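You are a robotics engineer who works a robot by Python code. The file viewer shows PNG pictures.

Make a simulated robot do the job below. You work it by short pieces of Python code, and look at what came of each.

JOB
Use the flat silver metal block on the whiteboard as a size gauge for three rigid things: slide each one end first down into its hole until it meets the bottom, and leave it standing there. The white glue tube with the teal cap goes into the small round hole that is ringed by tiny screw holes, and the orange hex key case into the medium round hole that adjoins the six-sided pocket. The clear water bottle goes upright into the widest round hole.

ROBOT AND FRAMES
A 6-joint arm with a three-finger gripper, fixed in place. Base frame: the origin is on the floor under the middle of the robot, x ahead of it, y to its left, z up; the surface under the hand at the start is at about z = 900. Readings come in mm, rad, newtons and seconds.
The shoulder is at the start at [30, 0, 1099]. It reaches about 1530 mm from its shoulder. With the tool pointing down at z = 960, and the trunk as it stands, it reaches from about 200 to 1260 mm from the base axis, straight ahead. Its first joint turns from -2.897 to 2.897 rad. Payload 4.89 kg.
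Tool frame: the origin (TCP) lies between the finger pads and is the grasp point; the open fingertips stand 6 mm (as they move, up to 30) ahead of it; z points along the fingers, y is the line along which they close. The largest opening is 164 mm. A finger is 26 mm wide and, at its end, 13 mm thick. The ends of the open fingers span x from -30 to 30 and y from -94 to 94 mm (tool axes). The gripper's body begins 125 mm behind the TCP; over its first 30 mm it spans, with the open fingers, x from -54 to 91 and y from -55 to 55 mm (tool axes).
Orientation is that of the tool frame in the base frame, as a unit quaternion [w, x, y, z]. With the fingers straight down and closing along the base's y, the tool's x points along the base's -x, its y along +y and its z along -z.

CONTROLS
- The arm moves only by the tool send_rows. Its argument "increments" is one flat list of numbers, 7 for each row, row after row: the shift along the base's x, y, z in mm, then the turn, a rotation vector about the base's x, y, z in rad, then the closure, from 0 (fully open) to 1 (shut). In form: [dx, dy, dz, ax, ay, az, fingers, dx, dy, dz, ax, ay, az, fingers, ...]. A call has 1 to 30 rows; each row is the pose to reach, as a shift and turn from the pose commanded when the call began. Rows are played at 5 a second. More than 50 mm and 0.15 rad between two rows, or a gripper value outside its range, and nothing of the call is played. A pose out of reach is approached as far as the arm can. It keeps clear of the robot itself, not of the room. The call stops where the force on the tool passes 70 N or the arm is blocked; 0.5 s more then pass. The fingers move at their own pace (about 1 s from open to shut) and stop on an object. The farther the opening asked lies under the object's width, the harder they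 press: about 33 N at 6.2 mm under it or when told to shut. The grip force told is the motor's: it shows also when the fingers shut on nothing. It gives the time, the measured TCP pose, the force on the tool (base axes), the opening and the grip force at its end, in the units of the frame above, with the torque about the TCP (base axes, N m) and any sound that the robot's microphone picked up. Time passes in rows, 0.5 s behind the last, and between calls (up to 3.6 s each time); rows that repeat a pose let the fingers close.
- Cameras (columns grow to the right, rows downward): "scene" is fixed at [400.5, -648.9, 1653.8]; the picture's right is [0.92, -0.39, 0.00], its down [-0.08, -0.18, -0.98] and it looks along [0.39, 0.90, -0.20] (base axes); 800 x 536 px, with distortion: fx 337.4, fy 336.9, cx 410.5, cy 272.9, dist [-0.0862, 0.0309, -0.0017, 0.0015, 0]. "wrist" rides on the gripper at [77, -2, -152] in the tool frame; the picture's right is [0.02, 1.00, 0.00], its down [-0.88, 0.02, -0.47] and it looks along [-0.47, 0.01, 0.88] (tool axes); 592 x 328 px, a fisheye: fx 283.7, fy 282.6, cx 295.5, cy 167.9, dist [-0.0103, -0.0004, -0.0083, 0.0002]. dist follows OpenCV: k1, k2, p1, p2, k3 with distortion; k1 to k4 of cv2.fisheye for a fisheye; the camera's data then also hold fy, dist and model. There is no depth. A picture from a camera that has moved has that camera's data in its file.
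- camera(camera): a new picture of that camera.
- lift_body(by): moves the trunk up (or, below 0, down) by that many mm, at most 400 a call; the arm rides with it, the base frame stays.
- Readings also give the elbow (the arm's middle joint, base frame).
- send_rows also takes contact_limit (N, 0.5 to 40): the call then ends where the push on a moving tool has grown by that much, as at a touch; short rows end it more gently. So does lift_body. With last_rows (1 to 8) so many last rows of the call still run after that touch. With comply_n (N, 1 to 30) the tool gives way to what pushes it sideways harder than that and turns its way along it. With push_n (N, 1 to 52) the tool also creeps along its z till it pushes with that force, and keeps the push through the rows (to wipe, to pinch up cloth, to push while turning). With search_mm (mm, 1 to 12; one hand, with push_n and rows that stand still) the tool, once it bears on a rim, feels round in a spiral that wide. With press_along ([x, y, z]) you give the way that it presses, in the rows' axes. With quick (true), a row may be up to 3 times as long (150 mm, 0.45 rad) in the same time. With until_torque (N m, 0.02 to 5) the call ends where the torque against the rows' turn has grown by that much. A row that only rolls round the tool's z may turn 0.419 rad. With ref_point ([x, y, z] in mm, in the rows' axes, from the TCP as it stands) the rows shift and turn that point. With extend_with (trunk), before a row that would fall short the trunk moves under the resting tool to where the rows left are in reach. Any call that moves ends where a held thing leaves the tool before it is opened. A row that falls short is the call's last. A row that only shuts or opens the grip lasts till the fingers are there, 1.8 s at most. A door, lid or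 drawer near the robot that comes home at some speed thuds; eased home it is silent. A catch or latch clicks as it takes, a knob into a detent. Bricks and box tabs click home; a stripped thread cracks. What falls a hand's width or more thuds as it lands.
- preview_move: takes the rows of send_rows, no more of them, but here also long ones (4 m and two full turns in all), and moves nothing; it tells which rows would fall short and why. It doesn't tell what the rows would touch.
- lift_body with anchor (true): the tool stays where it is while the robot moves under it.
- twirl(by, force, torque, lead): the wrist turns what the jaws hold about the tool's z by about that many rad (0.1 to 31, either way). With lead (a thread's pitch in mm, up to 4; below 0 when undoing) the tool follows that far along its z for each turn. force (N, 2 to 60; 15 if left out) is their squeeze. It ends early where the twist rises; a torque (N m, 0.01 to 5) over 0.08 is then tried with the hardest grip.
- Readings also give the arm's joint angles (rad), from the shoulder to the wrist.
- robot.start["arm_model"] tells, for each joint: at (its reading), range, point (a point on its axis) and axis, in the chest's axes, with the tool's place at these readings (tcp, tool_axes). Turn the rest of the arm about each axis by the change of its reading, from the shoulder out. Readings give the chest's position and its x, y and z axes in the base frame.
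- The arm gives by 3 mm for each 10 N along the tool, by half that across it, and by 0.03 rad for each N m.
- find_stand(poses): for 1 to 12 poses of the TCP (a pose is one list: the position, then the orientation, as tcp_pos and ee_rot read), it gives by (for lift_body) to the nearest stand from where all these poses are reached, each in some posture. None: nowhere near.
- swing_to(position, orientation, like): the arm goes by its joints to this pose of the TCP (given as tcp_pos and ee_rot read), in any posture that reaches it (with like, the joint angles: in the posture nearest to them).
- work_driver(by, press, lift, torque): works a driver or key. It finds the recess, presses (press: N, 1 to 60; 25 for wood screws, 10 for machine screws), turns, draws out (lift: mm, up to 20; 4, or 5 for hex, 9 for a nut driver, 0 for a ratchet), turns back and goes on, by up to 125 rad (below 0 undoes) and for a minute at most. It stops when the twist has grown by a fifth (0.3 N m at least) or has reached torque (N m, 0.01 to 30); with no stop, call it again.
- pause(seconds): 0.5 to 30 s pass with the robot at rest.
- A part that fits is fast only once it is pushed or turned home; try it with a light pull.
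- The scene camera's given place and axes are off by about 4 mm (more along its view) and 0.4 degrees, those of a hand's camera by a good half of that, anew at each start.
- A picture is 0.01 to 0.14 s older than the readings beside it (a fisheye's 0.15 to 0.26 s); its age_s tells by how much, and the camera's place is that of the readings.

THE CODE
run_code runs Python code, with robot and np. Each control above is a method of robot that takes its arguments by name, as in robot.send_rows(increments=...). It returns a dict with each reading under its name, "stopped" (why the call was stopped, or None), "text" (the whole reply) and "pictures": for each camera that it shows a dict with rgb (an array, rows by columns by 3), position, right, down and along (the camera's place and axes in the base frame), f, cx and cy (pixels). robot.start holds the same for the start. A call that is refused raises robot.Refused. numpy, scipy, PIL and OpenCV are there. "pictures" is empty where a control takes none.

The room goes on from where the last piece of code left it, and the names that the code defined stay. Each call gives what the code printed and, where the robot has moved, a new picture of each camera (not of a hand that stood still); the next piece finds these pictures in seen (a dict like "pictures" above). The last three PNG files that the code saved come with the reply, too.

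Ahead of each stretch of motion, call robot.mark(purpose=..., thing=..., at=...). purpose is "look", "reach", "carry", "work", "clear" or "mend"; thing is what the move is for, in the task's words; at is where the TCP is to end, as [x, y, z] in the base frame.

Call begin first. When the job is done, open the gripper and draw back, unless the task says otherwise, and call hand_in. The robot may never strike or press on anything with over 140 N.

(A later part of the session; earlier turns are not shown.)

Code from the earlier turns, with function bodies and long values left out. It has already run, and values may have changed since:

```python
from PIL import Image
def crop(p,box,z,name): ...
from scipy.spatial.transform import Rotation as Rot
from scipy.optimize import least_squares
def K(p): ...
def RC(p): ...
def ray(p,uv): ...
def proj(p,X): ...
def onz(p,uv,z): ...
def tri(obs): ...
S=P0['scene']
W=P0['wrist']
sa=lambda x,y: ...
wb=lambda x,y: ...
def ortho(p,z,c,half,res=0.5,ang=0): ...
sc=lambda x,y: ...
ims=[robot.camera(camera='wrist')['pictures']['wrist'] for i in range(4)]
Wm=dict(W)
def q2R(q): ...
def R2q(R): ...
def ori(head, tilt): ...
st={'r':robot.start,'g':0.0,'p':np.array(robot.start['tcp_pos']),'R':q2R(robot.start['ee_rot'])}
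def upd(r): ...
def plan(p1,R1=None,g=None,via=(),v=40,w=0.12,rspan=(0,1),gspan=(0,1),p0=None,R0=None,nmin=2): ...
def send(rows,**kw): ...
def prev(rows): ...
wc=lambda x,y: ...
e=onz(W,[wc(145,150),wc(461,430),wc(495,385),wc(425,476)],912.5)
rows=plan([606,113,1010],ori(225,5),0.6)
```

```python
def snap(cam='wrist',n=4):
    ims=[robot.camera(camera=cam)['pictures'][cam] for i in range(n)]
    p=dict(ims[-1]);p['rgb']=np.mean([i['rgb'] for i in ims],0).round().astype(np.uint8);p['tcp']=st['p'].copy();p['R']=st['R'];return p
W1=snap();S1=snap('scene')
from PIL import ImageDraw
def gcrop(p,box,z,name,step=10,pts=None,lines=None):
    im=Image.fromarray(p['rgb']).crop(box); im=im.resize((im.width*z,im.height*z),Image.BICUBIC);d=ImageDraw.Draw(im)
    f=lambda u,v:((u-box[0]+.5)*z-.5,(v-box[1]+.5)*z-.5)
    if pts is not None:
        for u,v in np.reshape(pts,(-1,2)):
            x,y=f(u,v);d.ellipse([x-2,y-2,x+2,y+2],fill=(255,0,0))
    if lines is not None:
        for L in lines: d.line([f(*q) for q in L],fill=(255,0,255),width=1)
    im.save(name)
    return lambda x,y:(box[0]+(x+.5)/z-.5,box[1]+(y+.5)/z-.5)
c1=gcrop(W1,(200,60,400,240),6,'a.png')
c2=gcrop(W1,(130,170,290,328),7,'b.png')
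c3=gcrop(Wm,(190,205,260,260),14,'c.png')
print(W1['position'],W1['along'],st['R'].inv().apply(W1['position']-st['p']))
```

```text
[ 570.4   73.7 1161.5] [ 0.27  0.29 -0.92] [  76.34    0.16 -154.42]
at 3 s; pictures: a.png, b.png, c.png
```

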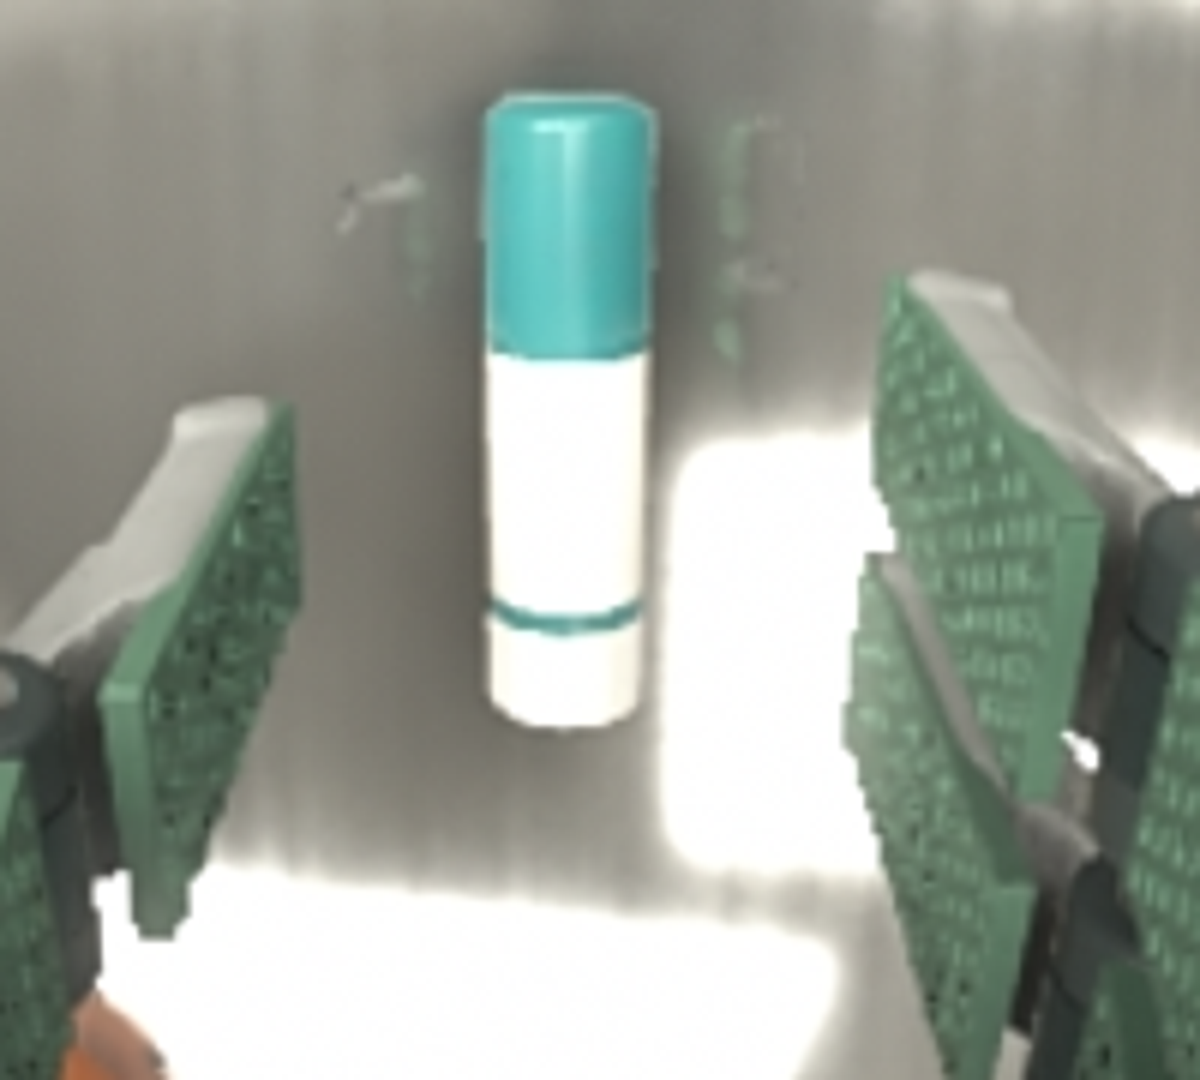

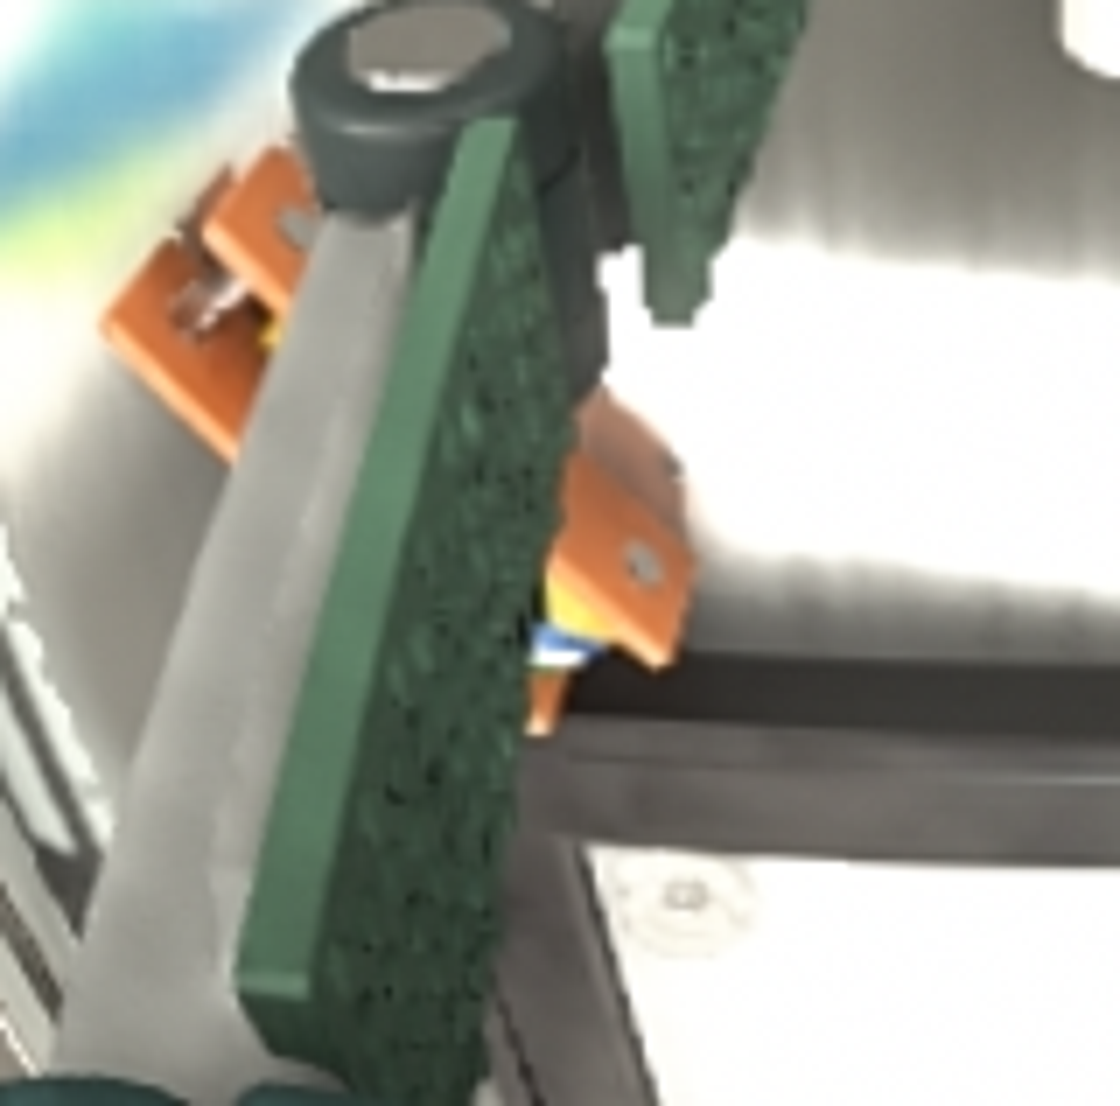

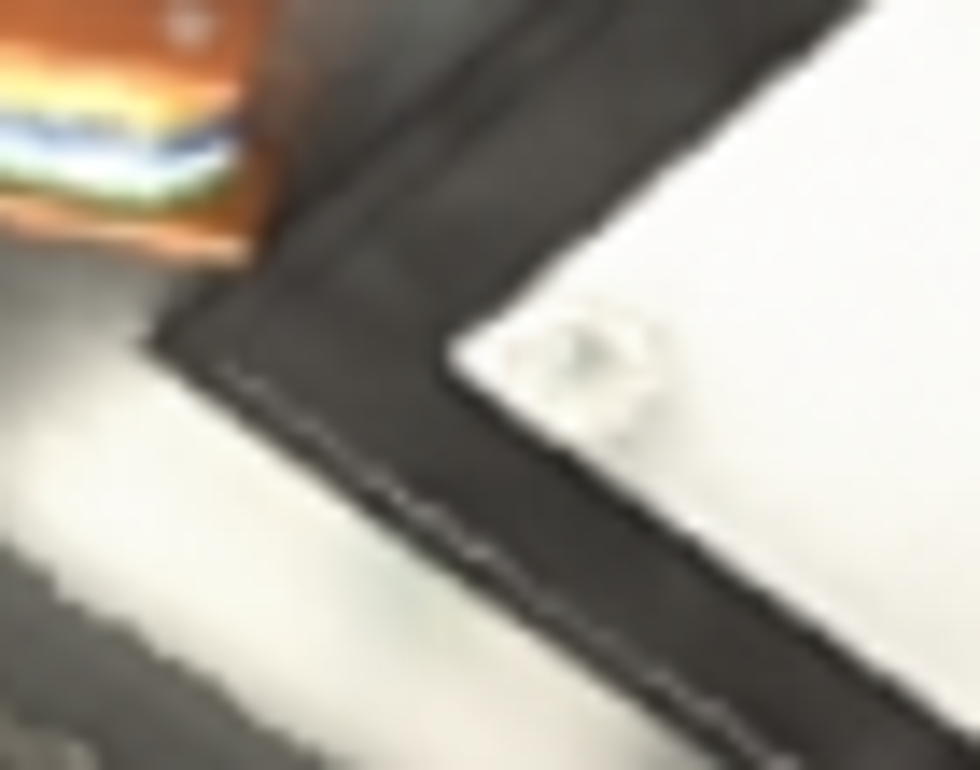

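```python
print('wb corner',tri([(W,c3(447,355)),(W1,c2(582,848))]))
print('wb screw',tri([(W,c3(585,358)),(W1,c2(684,897))]))
print('case screw1',tri([(W,wc(571,914)),(W1,c2(644,566))]))
print('case screw2',tri([(W,wc(269,861)),(W1,c2(296,230))]))
print('case c1',tri([(W,wc(209,890)),(W1,c2(203,233))]))
print('case c2',tri([(W,wc(220,992)),(W1,c2(101,326))]))
print('case c3',tri([(W,wc(607,1063)),(W1,c2(540,733))]))
print('case c4',tri([(W,wc(607,956)),(W1,c2(664,665))]))
print('cap edge mid',tri([(W,wc(259,252)),(W1,c1(567,352))]))
print('ring mid',tri([(W,wc(397,382)),(W1,c1(565,608))]))
for z in (910,913,916):
    e=onz(W1,[c1(570,97),c1(563,697),c1(484,345),c1(651,345),c1(489,608),c1(642,608)],z);print(z,e[:2].ravel(),np.linalg.norm(e[1]-e[0]),np.linalg.norm(e[3]-e[2]),np.linalg.norm(e[5]-e[4]),np.degrees(np.arctan2(*(e[1]-e[0])[1::-1])))
def toolcam(p):
    q=dict(p);Ri=p['R'].inv();q['position']=Ri.apply(p['position']-p['tcp'])
    for k in('right','down','along'):q[k]=Ri.apply(p[k])
    return q
def onplane(p,uv,ax,val):
    d=ray(p,uv).reshape(-1,3);o=np.array(p['position']);return (o+d*((val-o[ax])/d[:,ax])[:,None]).squeeze()
T1=toolcam(W1)
print('single tip',onplane(T1,c1(297,402),0,13),onplane(T1,c1(302,600),0,-13),onplane(T1,[c1(297,402),c1(302,600)],1,-32.65))
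print('twin tip',onplane(T1,c1(886,275),0,30),onplane(T1,c1(843,735),0,-30),onplane(T1,[c1(886,275),c1(872,470),c1(864,555),c1(843,735)],1,32.65))
W['tcp']=np.array(robot.start['tcp_pos']);W['R']=q2R(robot.start['ee_rot']);T0=toolcam(W)
print(onplane(T0,[wb(195,240),wb(222,375)],1,-81.8),onplane(T0,[wb(1237,165),wb(1165,475)],1,81.8))
```

```text
wb corner (array([838.6 , 199.81, 919.35]), array([1.39, 1.39]))
wb screw (array([838.36, 222.61, 916.94]), array([2.43, 2.43]))
case screw1 (array([774.93, 165.64, 916.76]), array([1.71, 1.71]))
case screw2 (array([764.08,  87.22, 918.07]), array([0.81, 0.81]))
case c1 (array([763.98,  76.34, 932.69]), array([0.26, 0.26]))
case c2 (array([792.98,  72.85, 934.09]), array([1.47, 1.47]))
case c3 (array([810.63, 172.48, 928.68]), array([2.17, 2.17]))
case c4 (array([779.75, 176.92, 927.52]), array([1., 1.]))
cap edge mid (array([608.68, 114.64, 913.09]), array([1.19, 1.19]))
ring mid (array([637.92, 143.99, 914.91]), array([0.21, 0.21]))
910 [583.09  87.84 910.   650.53 156.48 910.  ] 96.23080465636191 25.186407123672456 24.328309762314195 45.500975166419515
913 [582.93  87.67 913.   649.58 155.49 913.  ] 95.08292229465576 24.88597284386722 24.03811123632238 45.50097516641956
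916 [582.78  87.5  916.   648.62 154.5  916.  ] 93.93503993294965 24.585538564061903 23.747912710330567 45.50097516641954
single tip [ 13.   -29.21  20.94] [-13.   -30.27  23.97] [[  5.58 -32.65  41.49]
 [-19.98 -32.65  37.9 ]]
twin tip [30.   33.74 17.7 ] [-30.    35.34  23.71] [[ 31.51  32.65  12.11]
 [ 10.74  32.65   9.93]
 [  1.02  32.65   9.54]
 [-21.86  32.65  10.08]]
[[ 10.89 -81.8    7.32]
 [-15.04 -81.8    8.18]] [[ 30.55  81.8   -1.72]
 [-25.8   81.8   -1.58]]
at 3 s; pictures: none, as the robot has not moved
```

```python
def corr(p,x):
    q=dict(p)
    if p['model']=='fisheye':
        R=p['R'];dR=Rot.from_rotvec(R.apply(x[3:6]));q['position']=p['position']+R.apply(x[:3])
    else:
        dR=Rot.from_rotvec(x[9:12]);q['position']=p['position']+x[6:9]
    for k in('right','down','along'):q[k]=dR.apply(p[k])
    return q
Wm['tcp']=W['tcp'];Wm['R']=W['R']
oa=lambda x,y:proj(W,[820+(x-566.5+.5)*.3,540-(y-566.5+.5)*.3,952])
LM={'wbc':[(W,c3(447,355)),(W1,c2(582,848)),(S,sa(1160,678))],
'cs1':[(W,wc(571,914)),(W1,c2(644,566))],'cs2':[(W,wc(269,861)),(W1,c2(296,230))],
'cc1':[(W,wc(209,890)),(W1,c2(203,233))],'cc2':[(W,wc(220,992)),(W1,c2(101,326))],
'cc3':[(W,wc(607,1063)),(W1,c2(540,733)),(S,sa(1137,703))],'cc4':[(W,wc(607,956)),(W1,c2(664,665)),(S,sa(1087,710))],
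'cap':[(W,wc(259,252)),(W1,c1(567,352))],'ring':[(W,wc(397,382)),(W1,c1(565,608))],
'big':[(S,sa(957,396)),(W,oa(601,548))],'med':[(S,sa(878,426)),(W,oa(354,618))],'med2':[(S,sa(948,351)),(W,oa(666,305))],'small':[(S,sa(975,447)),(W,oa(551,814))]}
# finger marks: (picture, uv, x, side, gap, key of tip z)
FM=[(W,wb(195,240),13,-1,163.6,0),(W,wb(222,375),-13,-1,163.6,0),(W,wb(1237,165),30,1,163.6,0),(W,wb(1165,475),-30,1,163.6,0),
(W1,c1(297,402),13,-1,65.3,1),(W1,c1(302,600),-13,-1,65.3,1),(W1,c1(886,275),30,1,65.3,1),(W1,c1(843,735),-30,1,65.3,1)]
def ba(show=True):
    names=list(LM);X0=np.array([tri(LM[n])[0] for n in names])
    def f(v):
        x=v[:12];tz=v[12:15];ins=v[15];X=v[16:].reshape(-1,3)
        r=[x/np.array([2.]*3+[.004]*3+[4.]*3+[.007]*3),(tz-[5.5,28,29.5])/[1.5,2.5,1.5],[ins/1.]]
        for n,Xi in zip(names,X):
            for p,uv in LM[n]: r.append((proj(corr(p,x),Xi)-uv)/0.5)
        for p,uv,xx,sd,gap,k in FM: r.append((proj(toolcam(corr(p,x)),[xx-np.sign(xx)*ins,sd*gap/2,tz[k]])-uv)/0.7)
        return np.concatenate(r)
    o=least_squares(f,np.r_[np.zeros(12),6,28,30,0,X0.ravel()],loss='soft_l1',x_scale='jac')
    v=o.x
    if show:
        print('wrist',v[:3],np.degrees(v[3:6]),'scene',v[6:9],np.degrees(v[9:12]),'tips',v[12:16],'rms',np.sqrt(np.mean(o.fun**2)))
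        for n,Xi in zip(names,v[16:].reshape(-1,3)): print(n,Xi,[np.round(np.linalg.norm(proj(corr(p,v[:12]),Xi)-uv),1) for p,uv in LM[n]])
    return v[:12],dict(zip(names,v[16:].reshape(-1,3)))
cal,XL=ba()
e=onz(corr(W1,cal),[c1(570,97),c1(563,697)],912.5);print(e,np.linalg.norm(e[1]-e[0]),np.degrees(np.arctan2(*(e[1]-e[0])[1::-1])))
```

```text
wrist [-0.36 -3.09  1.81] [-0.1   0.19 -0.18] scene [-0.59 -0.91 -1.05] [ 0.07  0.2  -0.4 ] tips [ 5.41 25.31 29.5   0.73] rms 0.7143405909791185
wbc [839.97 198.73 914.69] [np.float64(0.4), np.float64(0.4), np.float64(0.5)]
cs1 [775.05 164.16 912.99] [np.float64(0.6), np.float64(0.2)]
cs2 [764.93  85.62 914.72] [np.float64(0.1), np.float64(0.1)]
cc1 [765.13  74.72 929.74] [np.float64(0.6), np.float64(0.2)]
cc2 [793.29  71.48 930.74] [np.float64(0.4), np.float64(0.2)]
cc3 [810.69 171.17 924.51] [np.float64(1.0), np.float64(0.4), np.float64(0.2)]
cc4 [779.43 175.29 925.07] [np.float64(0.2), np.float64(0.3), np.float64(0.5)]
cap [610.88 112.84 910.83] [np.float64(2.0), np.float64(0.3)]
ring [639.36 142.2  911.7 ] [np.float64(1.0), np.float64(0.2)]
big [830.07 544.98 947.47] [np.float64(0.2), np.float64(0.1)]
med [754.96 523.29 948.66] [np.float64(0.3), np.float64(0.1)]
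med2 [848.14 617.35 949.22] [np.float64(0.0), np.float64(0.0)]
small [815.36 464.89 947.24] [np.float64(0.2), np.float64(0.1)]
[[584.2   85.36 912.5 ]
 [650.17 152.89 912.5 ]] 94.4010379689622 45.67040924549851
at 3 s; pictures: none, as the robot has not moved
```

```python
a=np.array([np.cos(np.radians(45.67)),np.sin(np.radians(45.67)),0])
Rg=ori(225.67,5);pg=np.array([584.3,85.5,912])+30*a-Rg.apply([0,0,22]);print(pg)
robot.mark(purpose="reach",thing="white glue tube with the teal cap",at=[float(x) for x in pg])
r=send(plan(pg,Rg,0.72,via=[pg+[0,0,25]],v=18))
W2=snap();c1b=gcrop(W2,(200,60,400,240),6,'a.png')
```

```text
[606.6  108.33 933.92]
time: 4.4
tcp_pos: [604.1, 108.6, 935.3]
ee_rot: [-0.039, -0.389, 0.92, -0.016]
wrist_force: [0.2, 0.1, 0.2]
ft_torque: [-0.02, -0.04, -0.02]
finger_gap: 47.6
finger_force: 0.0
joint angles: [-0.211, 0.297, 0.0, 2.491, -0.047, 1.642, -0.592]
elbow: [201.5, 37.1, 1664.8]
joints allow a turn about the tool's z of: [3.491, -2.269]
trunk travel left (down, up): [-146.0, 244.0]
chest position: [-0.1, 0.6, 1098.4]
chest axes: [[1.0, 0.0, 0.0001], [0.0, 1.0, 0.0], [-0.0001, 0.0, 1.0]]
at 4 s; pictures: scene, wrist, a.png
```

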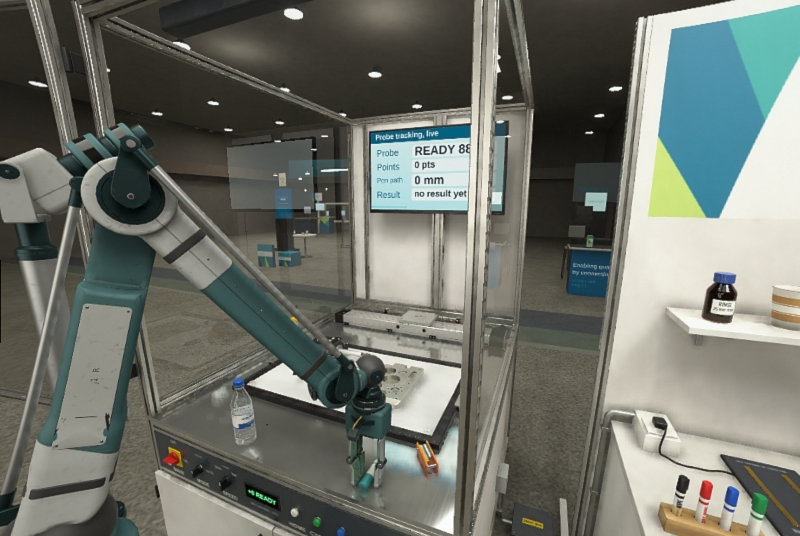

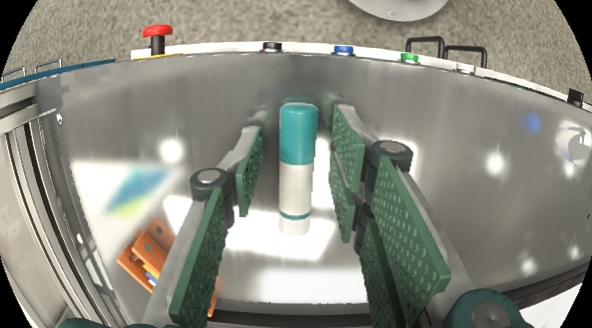

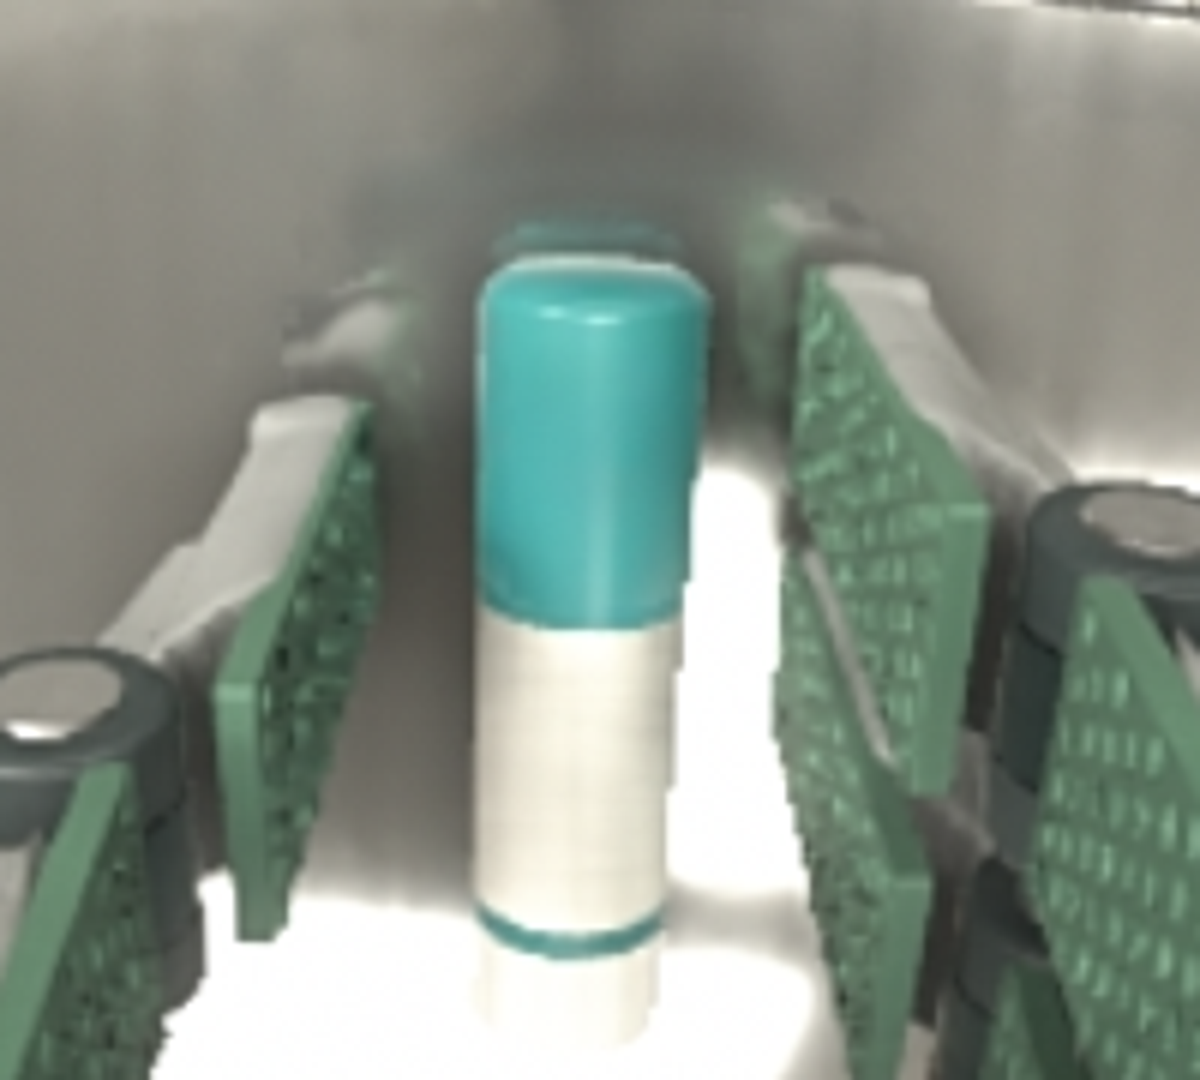

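```python
LM['cap'].append((W2,c1b(582,608)));LM['ring'].append((W2,c1b(570,916)))
print(tri([(corr(p,cal),uv) for p,uv in LM['ring'][1:]]),tri([(corr(p,cal),uv) for p,uv in LM['cap'][1:]]))
cal,XL=ba()
def circ(c,ax,r,n=48):
    ax=np.array(ax,float);ax/=np.linalg.norm(ax);u=np.cross(ax,[.3,.5,.81]);u/=np.linalg.norm(u);v=np.cross(ax,u);t=np.linspace(0,2*np.pi,n+1)
    return np.array(c)+r*(np.outer(np.cos(t),u)+np.outer(np.sin(t),v))
e0=np.array([584.3,85.5,912.5])
gcrop(W2,(200,60,400,240),6,'a.png',lines=[proj(corr(W2,cal),circ(e0+s*a,a,12.3)) for s in (0,38,79,94.4)])
c4=gcrop(W2,(100,200,240,328),7,'b.png')
```

```text
(array([640.2 , 142.37, 910.47]), array([0.39, 0.39])) (array([611.38, 112.95, 909.99]), array([0.19, 0.19]))
wrist [-0.39 -2.7   1.79] [ 0.01  0.21 -0.16] scene [-0.47 -0.79 -0.97] [ 0.06  0.18 -0.35] tips [ 5.41 25.36 29.5   0.73] rms 0.7398149677863426
wbc [839.27 198.25 915.51] [np.float64(0.4), np.float64(0.4), np.float64(0.5)]
cs1 [774.46 163.74 913.88] [np.float64(0.6), np.float64(0.2)]
cs2 [764.14  85.44 916.  ] [np.float64(0.1), np.float64(0.1)]
cc1 [764.28  74.62 931.03] [np.float64(0.5), np.float64(0.2)]
cc2 [792.38  71.39 932.01] [np.float64(0.4), np.float64(0.2)]
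cc3 [810.03 170.77 925.33] [np.float64(1.0), np.float64(0.4), np.float64(0.2)]
cc4 [778.84 174.88 925.88] [np.float64(0.2), np.float64(0.2), np.float64(0.5)]
cap [610.95 112.42 911.68] [np.float64(2.2), np.float64(0.3), np.float64(0.2)]
ring [639.59 141.62 912.03] [np.float64(1.2), np.float64(0.5), np.float64(0.4)]
big [828.84 543.82 948.34] [np.float64(0.1), np.float64(0.1)]
med [753.97 522.24 949.5 ] [np.float64(0.3), np.float64(0.1)]
med2 [846.69 615.86 950.16] [np.float64(0.1), np.float64(0.0)]
small [814.33 464.02 948.03] [np.float64(0.2), np.float64(0.1)]
at 4 s; pictures: a.png, b.png
```

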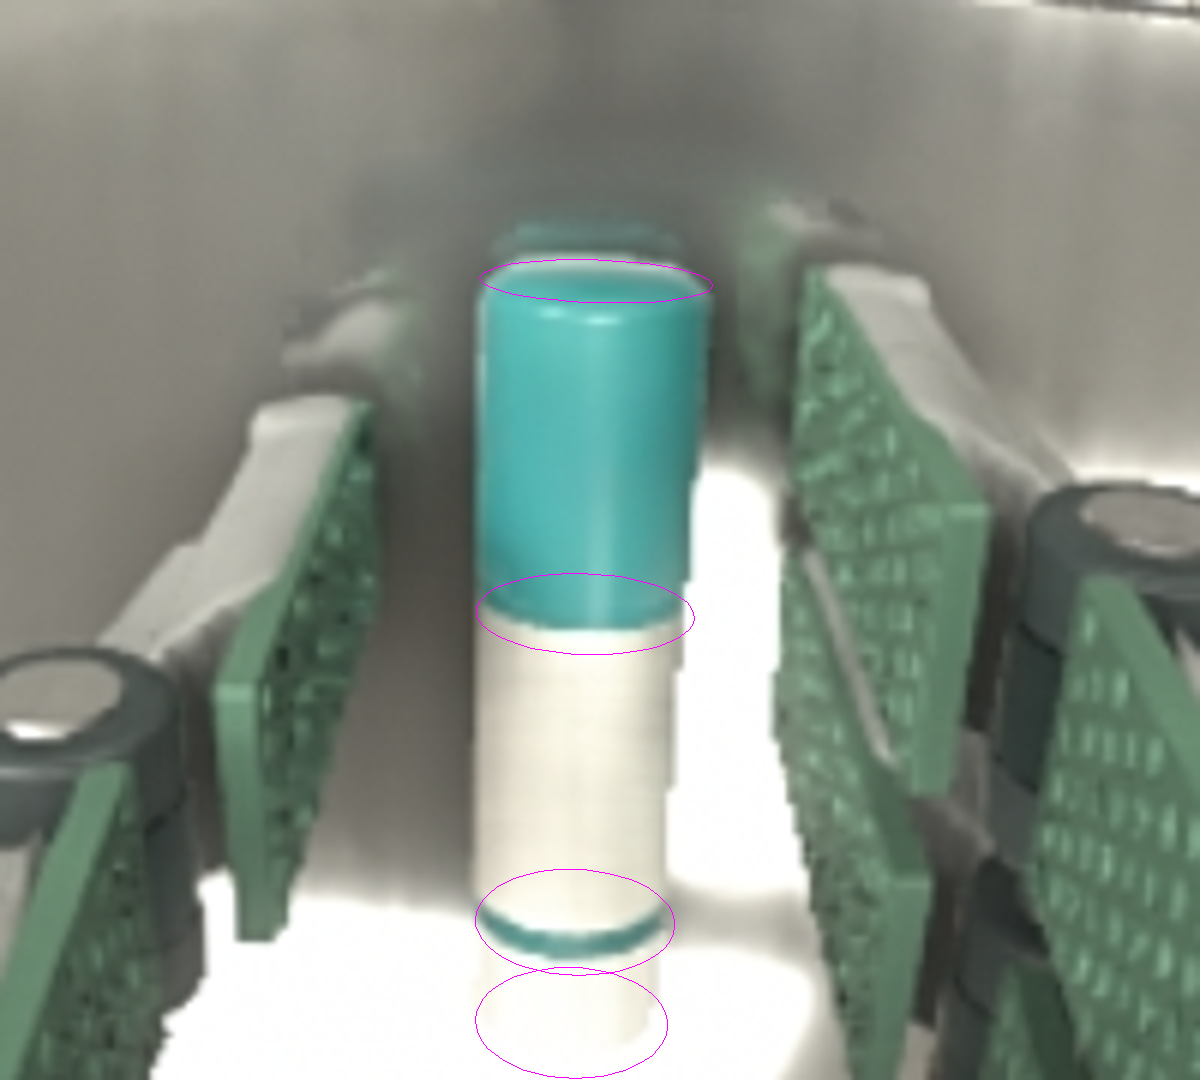

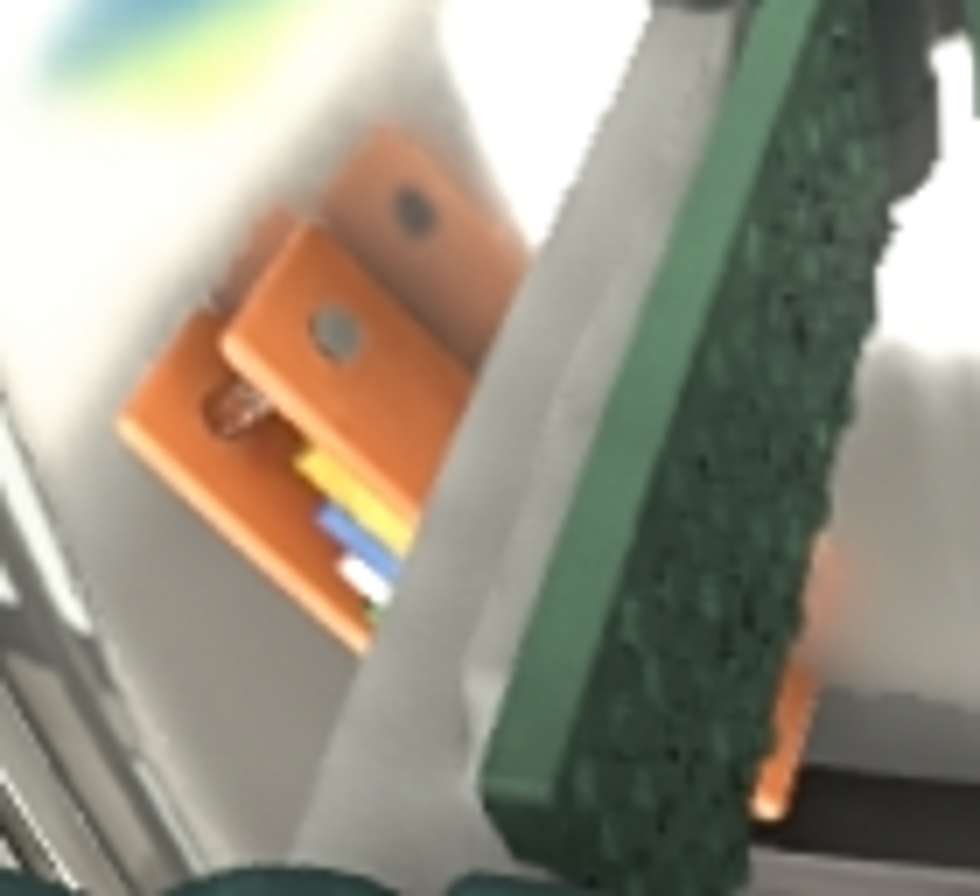

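```python
r=robot.camera(camera='wrist');print(r['text'],r.keys())
for p in (W,W1,W2): t=toolcam(p);print(t['position'],t['along']*100,t['right']*100)
```

```text
taken dict_keys(['stopped', 'text', 'taken', 'pictures'])
[  77.59    0.3  -153.26] [-47.21   0.92  88.15] [ 2.12 99.98  0.1 ]
[  76.34    0.16 -154.42] [-47.12   0.99  88.19] [ 2.24 99.98  0.08]
[  76.9    -2.25 -151.16] [-47.18   0.88  88.16] [ 2.25 99.97  0.21]
at 4 s; pictures: none, as the robot has not moved
```

```python
for p in (W,W1,W2): print(p['tcp'],p['position']-p['R'].apply([77,-2,-152]))
st['p']=np.array([604.2,109.2,934.6]);st['R']=Rg
def send(rows,**kw):
    rows=np.array(rows,float).reshape(-1,7)
    pc=st['p']+rows[-1,:3];Rc=Rot.from_rotvec(rows[-1,3:6])*st['R']
    r=robot.send_rows(increments=[float(x) for x in rows.ravel()],**kw);upd(r);st['g']=float(rows[-1,6]);print(r['text'])
    dp=st['p']-pc;dr=(st['R']*Rc.inv()).as_rotvec();print('meas-cmd',dp,np.degrees(dr),'stopped',r['stopped'])
    if r['stopped'] is None and np.linalg.norm(dp)<4.5 and np.linalg.norm(dr)<.02:
        st['p']=pc+.3*dp;st['R']=Rot.from_rotvec(.4*dr)*Rc
    return r
def snap(cam='wrist',n=4):
    ims=[robot.camera(camera=cam)['pictures'][cam] for i in range(n)]
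    p=dict(ims[-1]);p['rgb']=np.mean([i['rgb'] for i in ims],0).round().astype(np.uint8);p['R']=q2R(st['r']['ee_rot'])
    p['tcp']=p['position']-p['R'].apply([77,-1.5,-152.3]) if cam=='wrist' else st['p'].copy();p['est']=st['p'].copy();return p
robot.mark(purpose="reach",thing="white glue tube with the teal cap",at=[605,108.5,932.5])
r=send([[0.8,-0.7,-2,0,0,0,0.78],[0.8,-0.7,-2,0,0,0,0.9]])
W3=snap();c5=gcrop(W3,(200,60,400,240),6,'a.png')
```

```text
[ 499.3  357.9 1241.3] [ 498.7   360.2  1242.55]
[ 614.1  118.1 1000.9] [ 613.19  120.24 1003.26]
[604.1 108.6 935.3] [604.3  108.45 934.46]
time: 5.2
tcp_pos: [605.3, 108.2, 932.7]
ee_rot: [-0.039, -0.389, 0.92, -0.016]
wrist_force: [-0.1, 0.2, -0.2]
ft_torque: [-0.01, -0.02, -0.02]
finger_gap: 24.5
finger_force: 22.9
joint angles: [-0.209, 0.302, 0.0, 2.494, -0.047, 1.642, -0.592]
elbow: [199.9, 37.3, 1668.6]
joints allow a turn about the tool's z of: [3.491, -2.269]
trunk travel left (down, up): [-146.0, 244.0]
chest position: [0.0, 0.6, 1098.4]
chest axes: [[1.0, 0.0, 0.0], [0.0, 1.0, 0.0], [0.0, 0.0, 1.0]]
meas-cmd [ 0.3 -0.3  0.1] [ 0.16 -0.08  0.17] stopped None
at 5 s; pictures: scene, wrist, a.png
```

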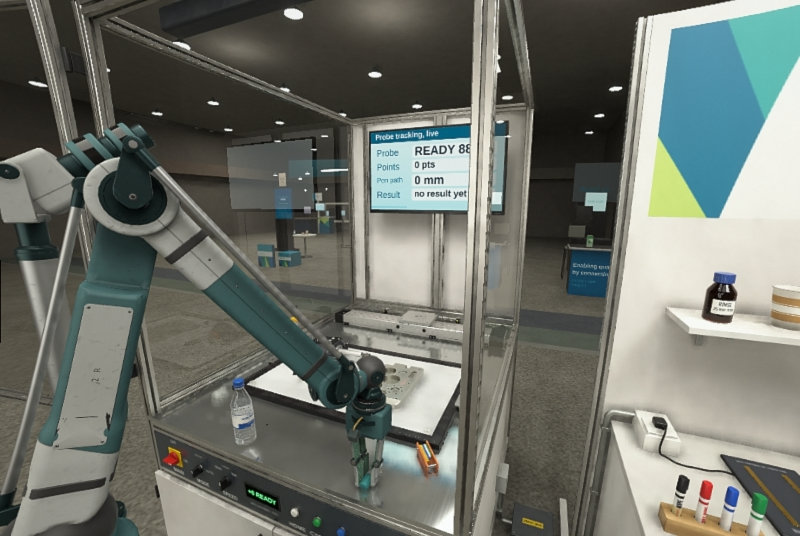

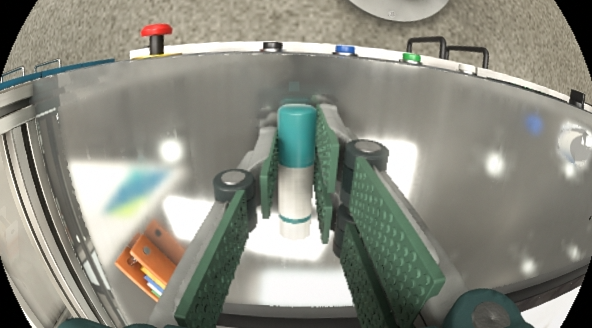

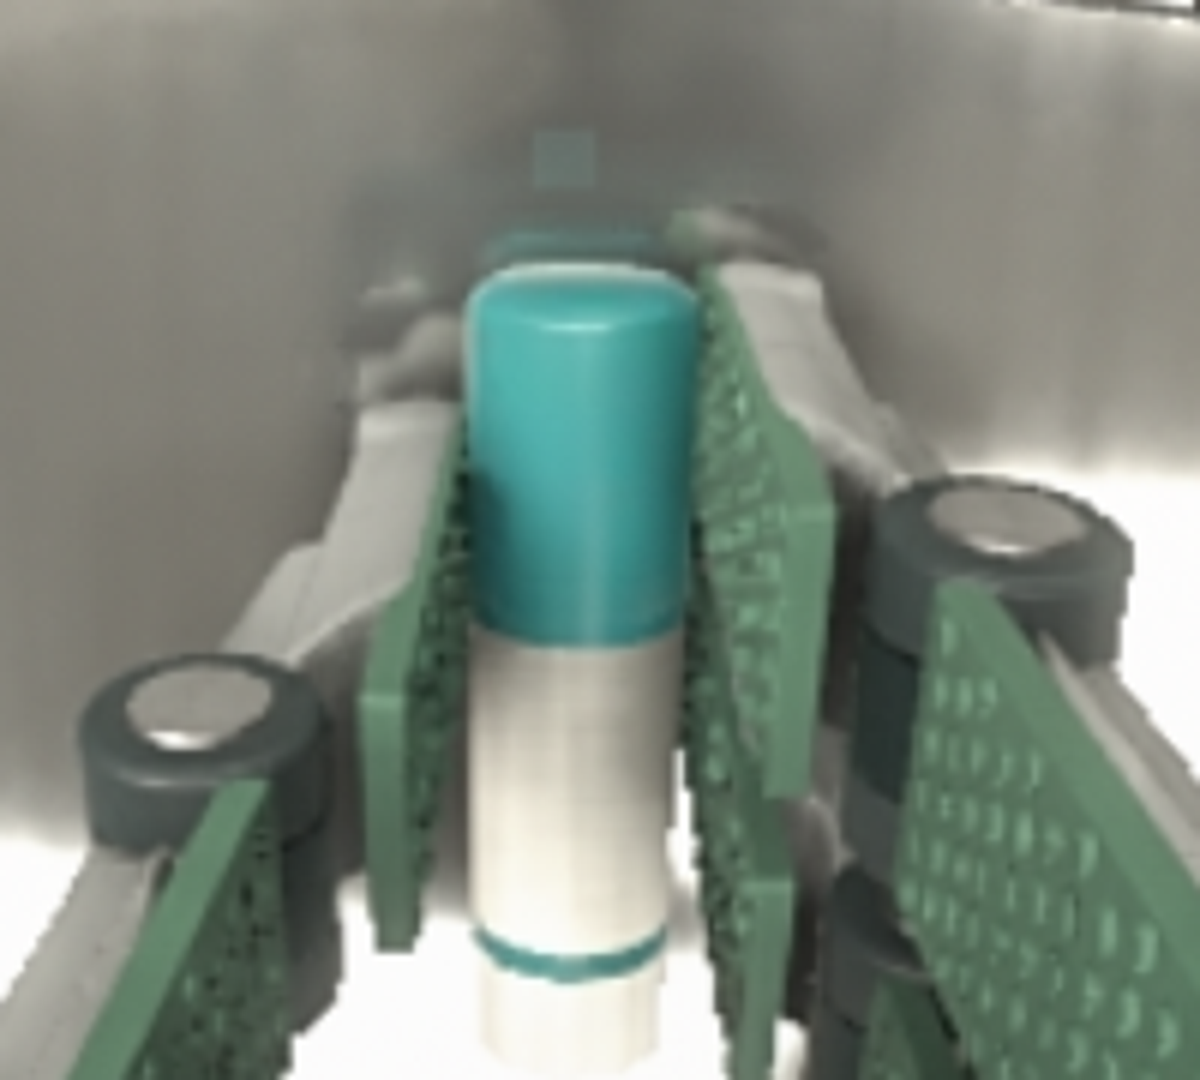

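```python
S3=snap('scene')
Ri=st['R'].inv();tb=Ri.apply(np.array([650.3,152.8,912])-st['p']);tu=Ri.apply(-a);print(tb,tu)
Sc=corr(S,cal)
def ringat(p,c,r): return proj(p,circ(c,np.array(c)-p['position'],r))
L=[ringat(Sc,[499,359.4,1539.3],50),ringat(Sc,[419.6,298.6,1539.3],50)]
gcrop(S,(230,200,350,370),7,'a.png',lines=L)
wcn=st['p']+st['R'].apply([0,0,-297]);rd=wcn-[30,0,wcn[2]];rd/=np.linalg.norm(rd)
gcrop(S3,(290,330,440,500),7,'b.png',lines=[ringat(Sc,wcn,50),ringat(Sc,wcn-100*rd,50)])
```

```text
[-64.88  -1.4   15.11] [1.   0.   0.09]
at 5 s; pictures: a.png, b.png
```

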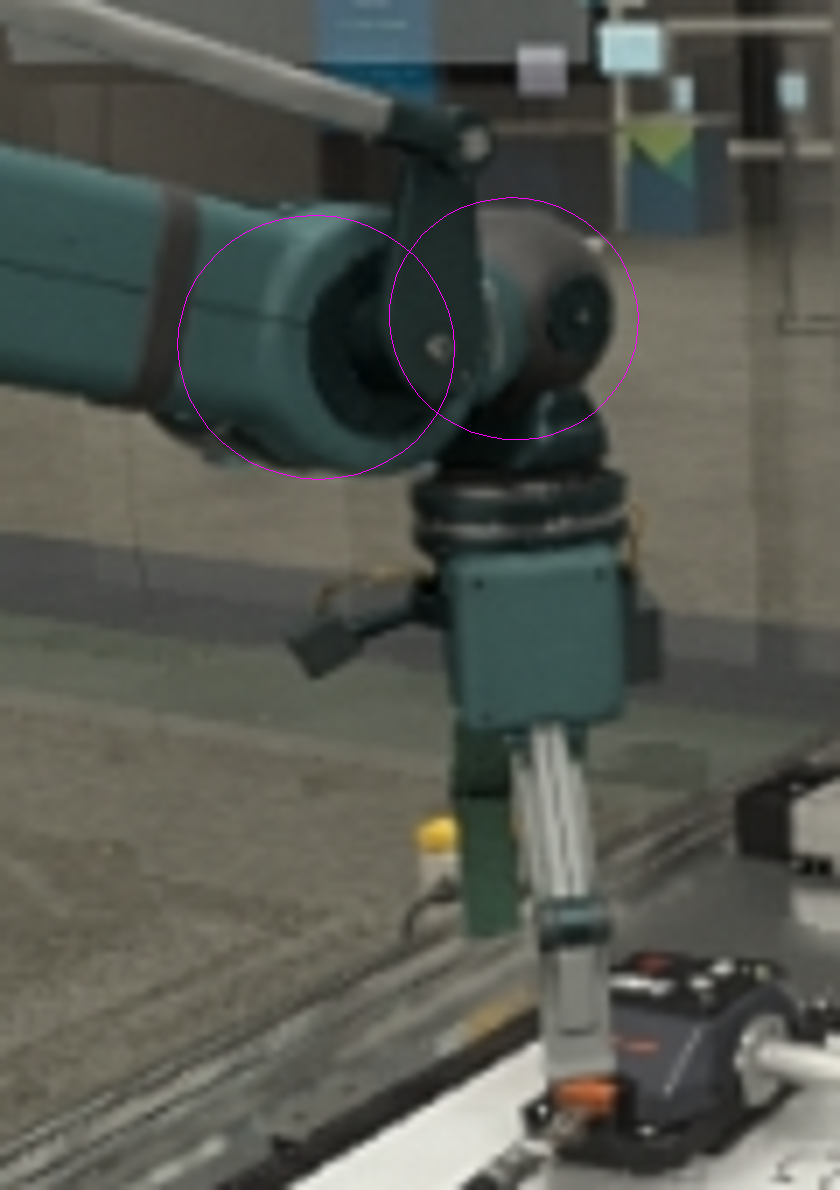

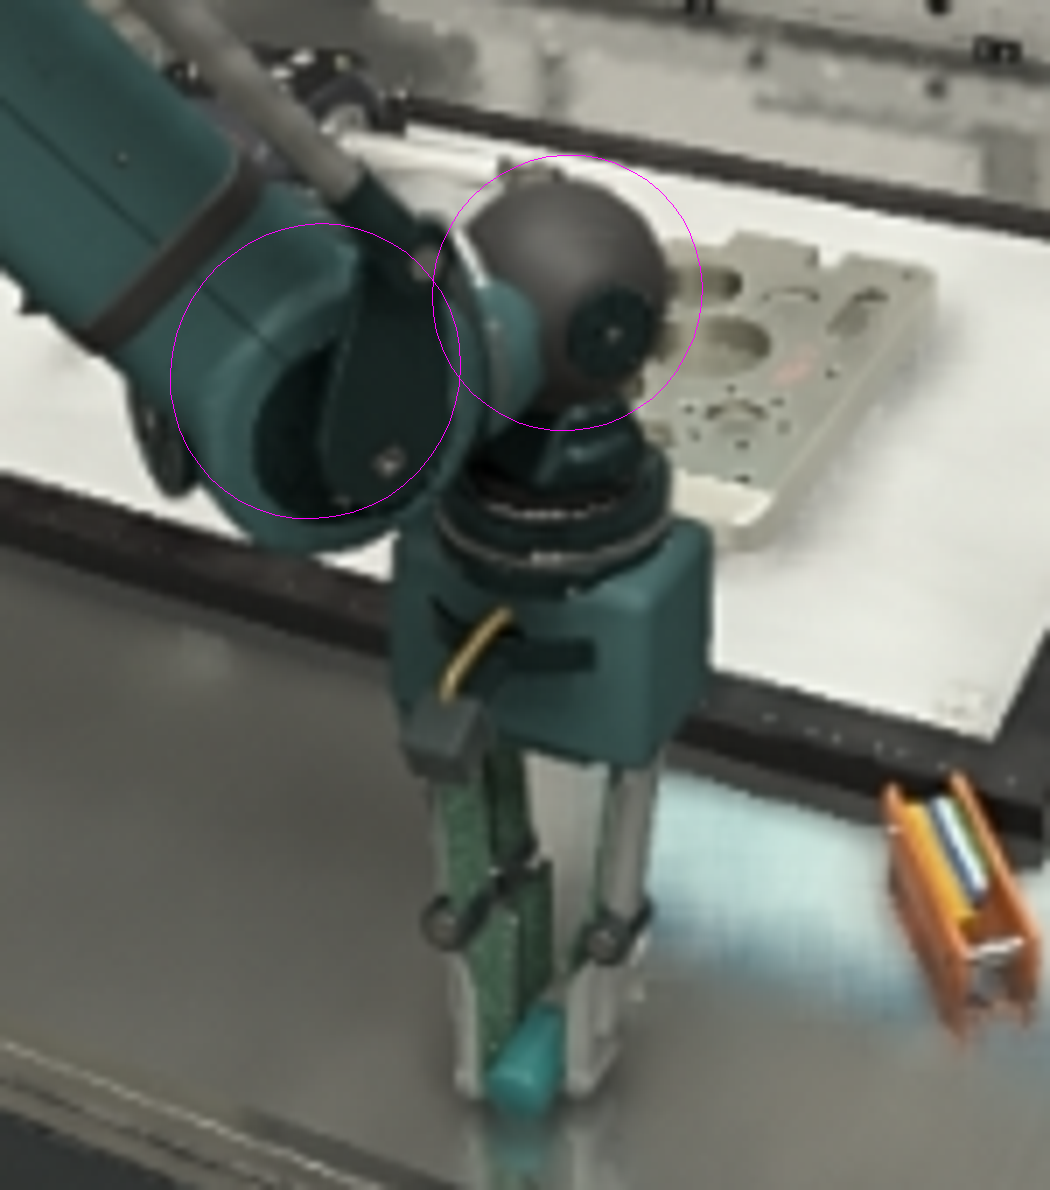

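```python
def Rj(j): return Rot.from_euler('z',j[0])*Rot.from_euler('XYX',j[1:])
Roff=Rj([0.6531,0,1.5708,0.6531]).inv()*q2R([0,0,1,0])
def wik(p,R):
    w=np.array(p)+R.apply([0,0,-297]);psi=np.arctan2(w[1]-.6,w[0]-30)
    return np.r_[psi,(Rot.from_euler('z',-psi)*R*Roff.inv()).as_euler('XYX')]
def jpath(p1,R1):
    j0=wik(st['p'],st['R']);j1=wik(p1,R1);return lambda s:Rj(j0+(j1-j0)*s)*Roff
def audit(rows,pt=(0,0,30)):
    for row in rows:
        p=st['p']+row[:3];R=Rot.from_rotvec(row[3:6])*st['R'];w=p+R.apply([0,0,-297]);c=p+R.apply([95,0,-160])
        wall=lambda q:((q[1]-q[0])+850)*.707
        print(p.round(),'pt',(p+R.apply(pt)).round(),'wrist',w.round(),'wall',int(wall(w)),int(wall(c)),'bottle',int(np.hypot(*(w-[268,440,0])[:2])),np.degrees(wik(p,R)).round())
tb=np.array([-64.9,0,15.1])
R1=ori(65,95);p1=np.array([814.3,464,975])-R1.apply(tb);print(p1,wik(st['p'],st['R']))
rows=plan(p1,jpath(p1,R1),via=[st['p']+[0,0,170],p1+[-30,-60,90]],rspan=(0.03,0.95),w=0.135)
audit(rows,tb);prev(rows)
```

```text
[ 805.55  445.24 1038.34] [ 0.21 -0.05  1.64 -0.59]
[605. 109. 943.] pt [650. 154. 922.] wrist [ 623.  127. 1238.] wall 250 248 bottle 473 [ 12.  -3.  94. -34.]
[608. 114. 972.] pt [654. 159. 952.] wrist [ 625.  127. 1268.] wall 248 250 bottle 475 [ 12.  -2.  94. -33.]
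[ 617.  128. 1003.] pt [666. 170. 988.] wrist [ 629.  116. 1300.] wall 238 255 bottle 484 [ 11.   3.  92. -29.]
[ 625.  141. 1022.] pt [ 679.  179. 1011.] wrist [ 631.  103. 1316.] wall 227 260 bottle 495 [ 10.   8.  90. -24.]
[ 633.  154. 1035.] pt [ 691.  187. 1027.] wrist [ 634.   90. 1325.] wall 216 266 bottle 506 [  8.  12.  88. -20.]
[ 641.  167. 1046.] pt [ 701.  195. 1039.] wrist [ 637.   78. 1329.] wall 205 271 bottle 516 [  7.  17.  87. -15.]
[ 649.  180. 1054.] pt [ 711.  202. 1049.] wrist [ 639.   67. 1328.] wall 196 277 bottle 526 [  6.  22.  86. -11.]
[ 656.  192. 1061.] pt [ 721.  208. 1056.] wrist [ 641.   56. 1325.] wall 187 282 bottle 535 [ 5. 27. 85. -6.]
[ 664.  204. 1067.] pt [ 729.  215. 1061.] wrist [ 644.   47. 1318.] wall 179 288 bottle 543 [ 4. 32. 84. -1.]
[ 671.  216. 1072.] pt [ 737.  221. 1064.] wrist [ 646.   40. 1310.] wall 172 292 bottle 550 [ 4. 36. 83.  4.]
[ 678.  228. 1076.] pt [ 744.  228. 1065.] wrist [ 648.   34. 1299.] wall 167 297 bottle 555 [ 3. 41. 82.  9.]
[ 686.  240. 1080.] pt [ 750.  236. 1065.] wrist [ 650.   30. 1286.] wall 162 300 bottle 560 [ 3. 45. 81. 14.]
[ 693.  252. 1083.] pt [ 756.  244. 1063.] wrist [ 651.   27. 1272.] wall 159 303 bottle 563 [ 2. 50. 80. 19.]
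[ 700.  264. 1085.] pt [ 761.  253. 1061.] wrist [ 653.   27. 1257.] wall 158 304 bottle 564 [ 2. 54. 79. 25.]
[ 707.  276. 1087.] pt [ 766.  263. 1057.] wrist [ 654.   28. 1240.] wall 158 305 bottle 564 [ 2. 58. 78. 31.]
[ 714.  288. 1088.] pt [ 770.  275. 1053.] wrist [ 655.   30. 1223.] wall 159 305 bottle 563 [ 3. 62. 76. 36.]
[ 722.  300. 1089.] pt [ 773.  287. 1049.] wrist [ 656.   35. 1205.] wall 161 304 bottle 560 [ 3. 66. 74. 42.]
[ 729.  313. 1089.] pt [ 776.  300. 1044.] wrist [ 657.   42. 1187.] wall 165 302 bottle 556 [ 4. 70. 72. 48.]
[ 737.  325. 1089.] pt [ 779.  315. 1039.] wrist [ 658.   50. 1168.] wall 171 300 bottle 551 [ 5. 74. 70. 53.]
[ 744.  338. 1088.] pt [ 782.  331. 1034.] wrist [ 659.   60. 1149.] wall 178 297 bottle 544 [ 5. 77. 68. 59.]
[ 752.  351. 1087.] pt [ 785.  348. 1029.] wrist [ 659.   72. 1130.] wall 186 293 bottle 536 [ 7. 81. 65. 64.]
[ 760.  365. 1084.] pt [ 787.  366. 1023.] wrist [ 660.   87. 1110.] wall 195 290 bottle 527 [ 8. 84. 63. 70.]
[ 769.  380. 1080.] pt [ 791.  386. 1018.] wrist [ 662.  103. 1090.] wall 206 286 bottle 517 [ 9. 88. 60. 75.]
[ 779.  397. 1075.] pt [ 795.  408. 1011.] wrist [ 664.  123. 1068.] wall 218 283 bottle 507 [11. 92. 56. 80.]
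[ 791.  419. 1064.] pt [ 802.  435. 1000.] wrist [ 669.  149. 1042.] wall 233 282 bottle 495 [13. 95. 53. 85.]
[ 803.  439. 1046.] pt [811. 458. 983.] wrist [ 678.  171. 1020.] wall 243 286 bottle 489 [15. 96. 50. 86.]
[ 806.  445. 1038.] pt [814. 464. 975.] wrist [ 681.  177. 1012.] wall 245 288 bottle 489 [15. 97. 50. 86.]
27 every row is in reach
at 5 s; pictures: scene, wrist
```

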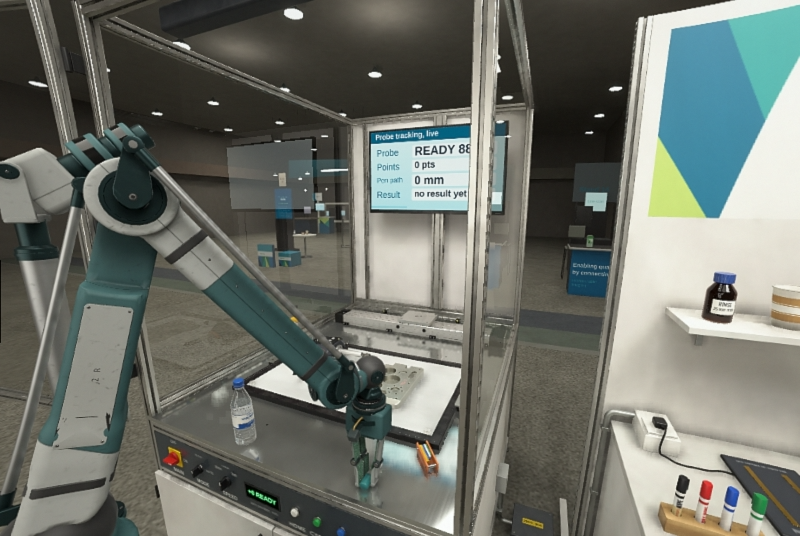

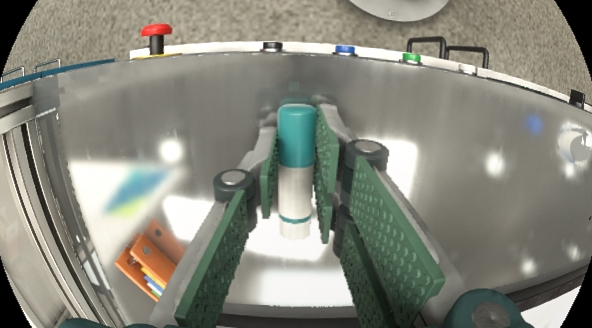

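```python
robot.mark(purpose="carry",thing="white glue tube with the teal cap, into the small round hole",at=[805.5,445.2,1005])
r=send(rows)
W4=snap();S4=snap('scene');c6=gcrop(W4,(180,80,420,310),5,'a.png');c7=gcrop(S4,(340,330,470,470),8,'b.png')
```

```text
time: 11.1
tcp_pos: [807.8, 444.9, 1036.7]
ee_rot: [-0.398, 0.569, 0.362, 0.622]
wrist_force: [0.5, 0.1, 0.1]
ft_torque: [0.0, 0.01, -0.05]
finger_gap: 24.5
finger_force: 32.0
joint angles: [-0.265, 0.756, 0.0, 2.827, 1.688, 0.874, 1.497]
elbow: [422.6, 105.5, 1532.0]
joints allow a turn about the tool's z of: [1.396, -4.363]
trunk travel left (down, up): [-146.0, 244.0]
chest position: [0.0, 0.6, 1098.5]
chest axes: [[1.0, 0.0001, 0.0], [-0.0001, 1.0, 0.0], [0.0, 0.0, 1.0]]
meas-cmd [ 2.25 -0.34 -1.64] [0.24 0.05 0.09] stopped None
at 11 s; pictures: scene, wrist, a.png, b.png
```

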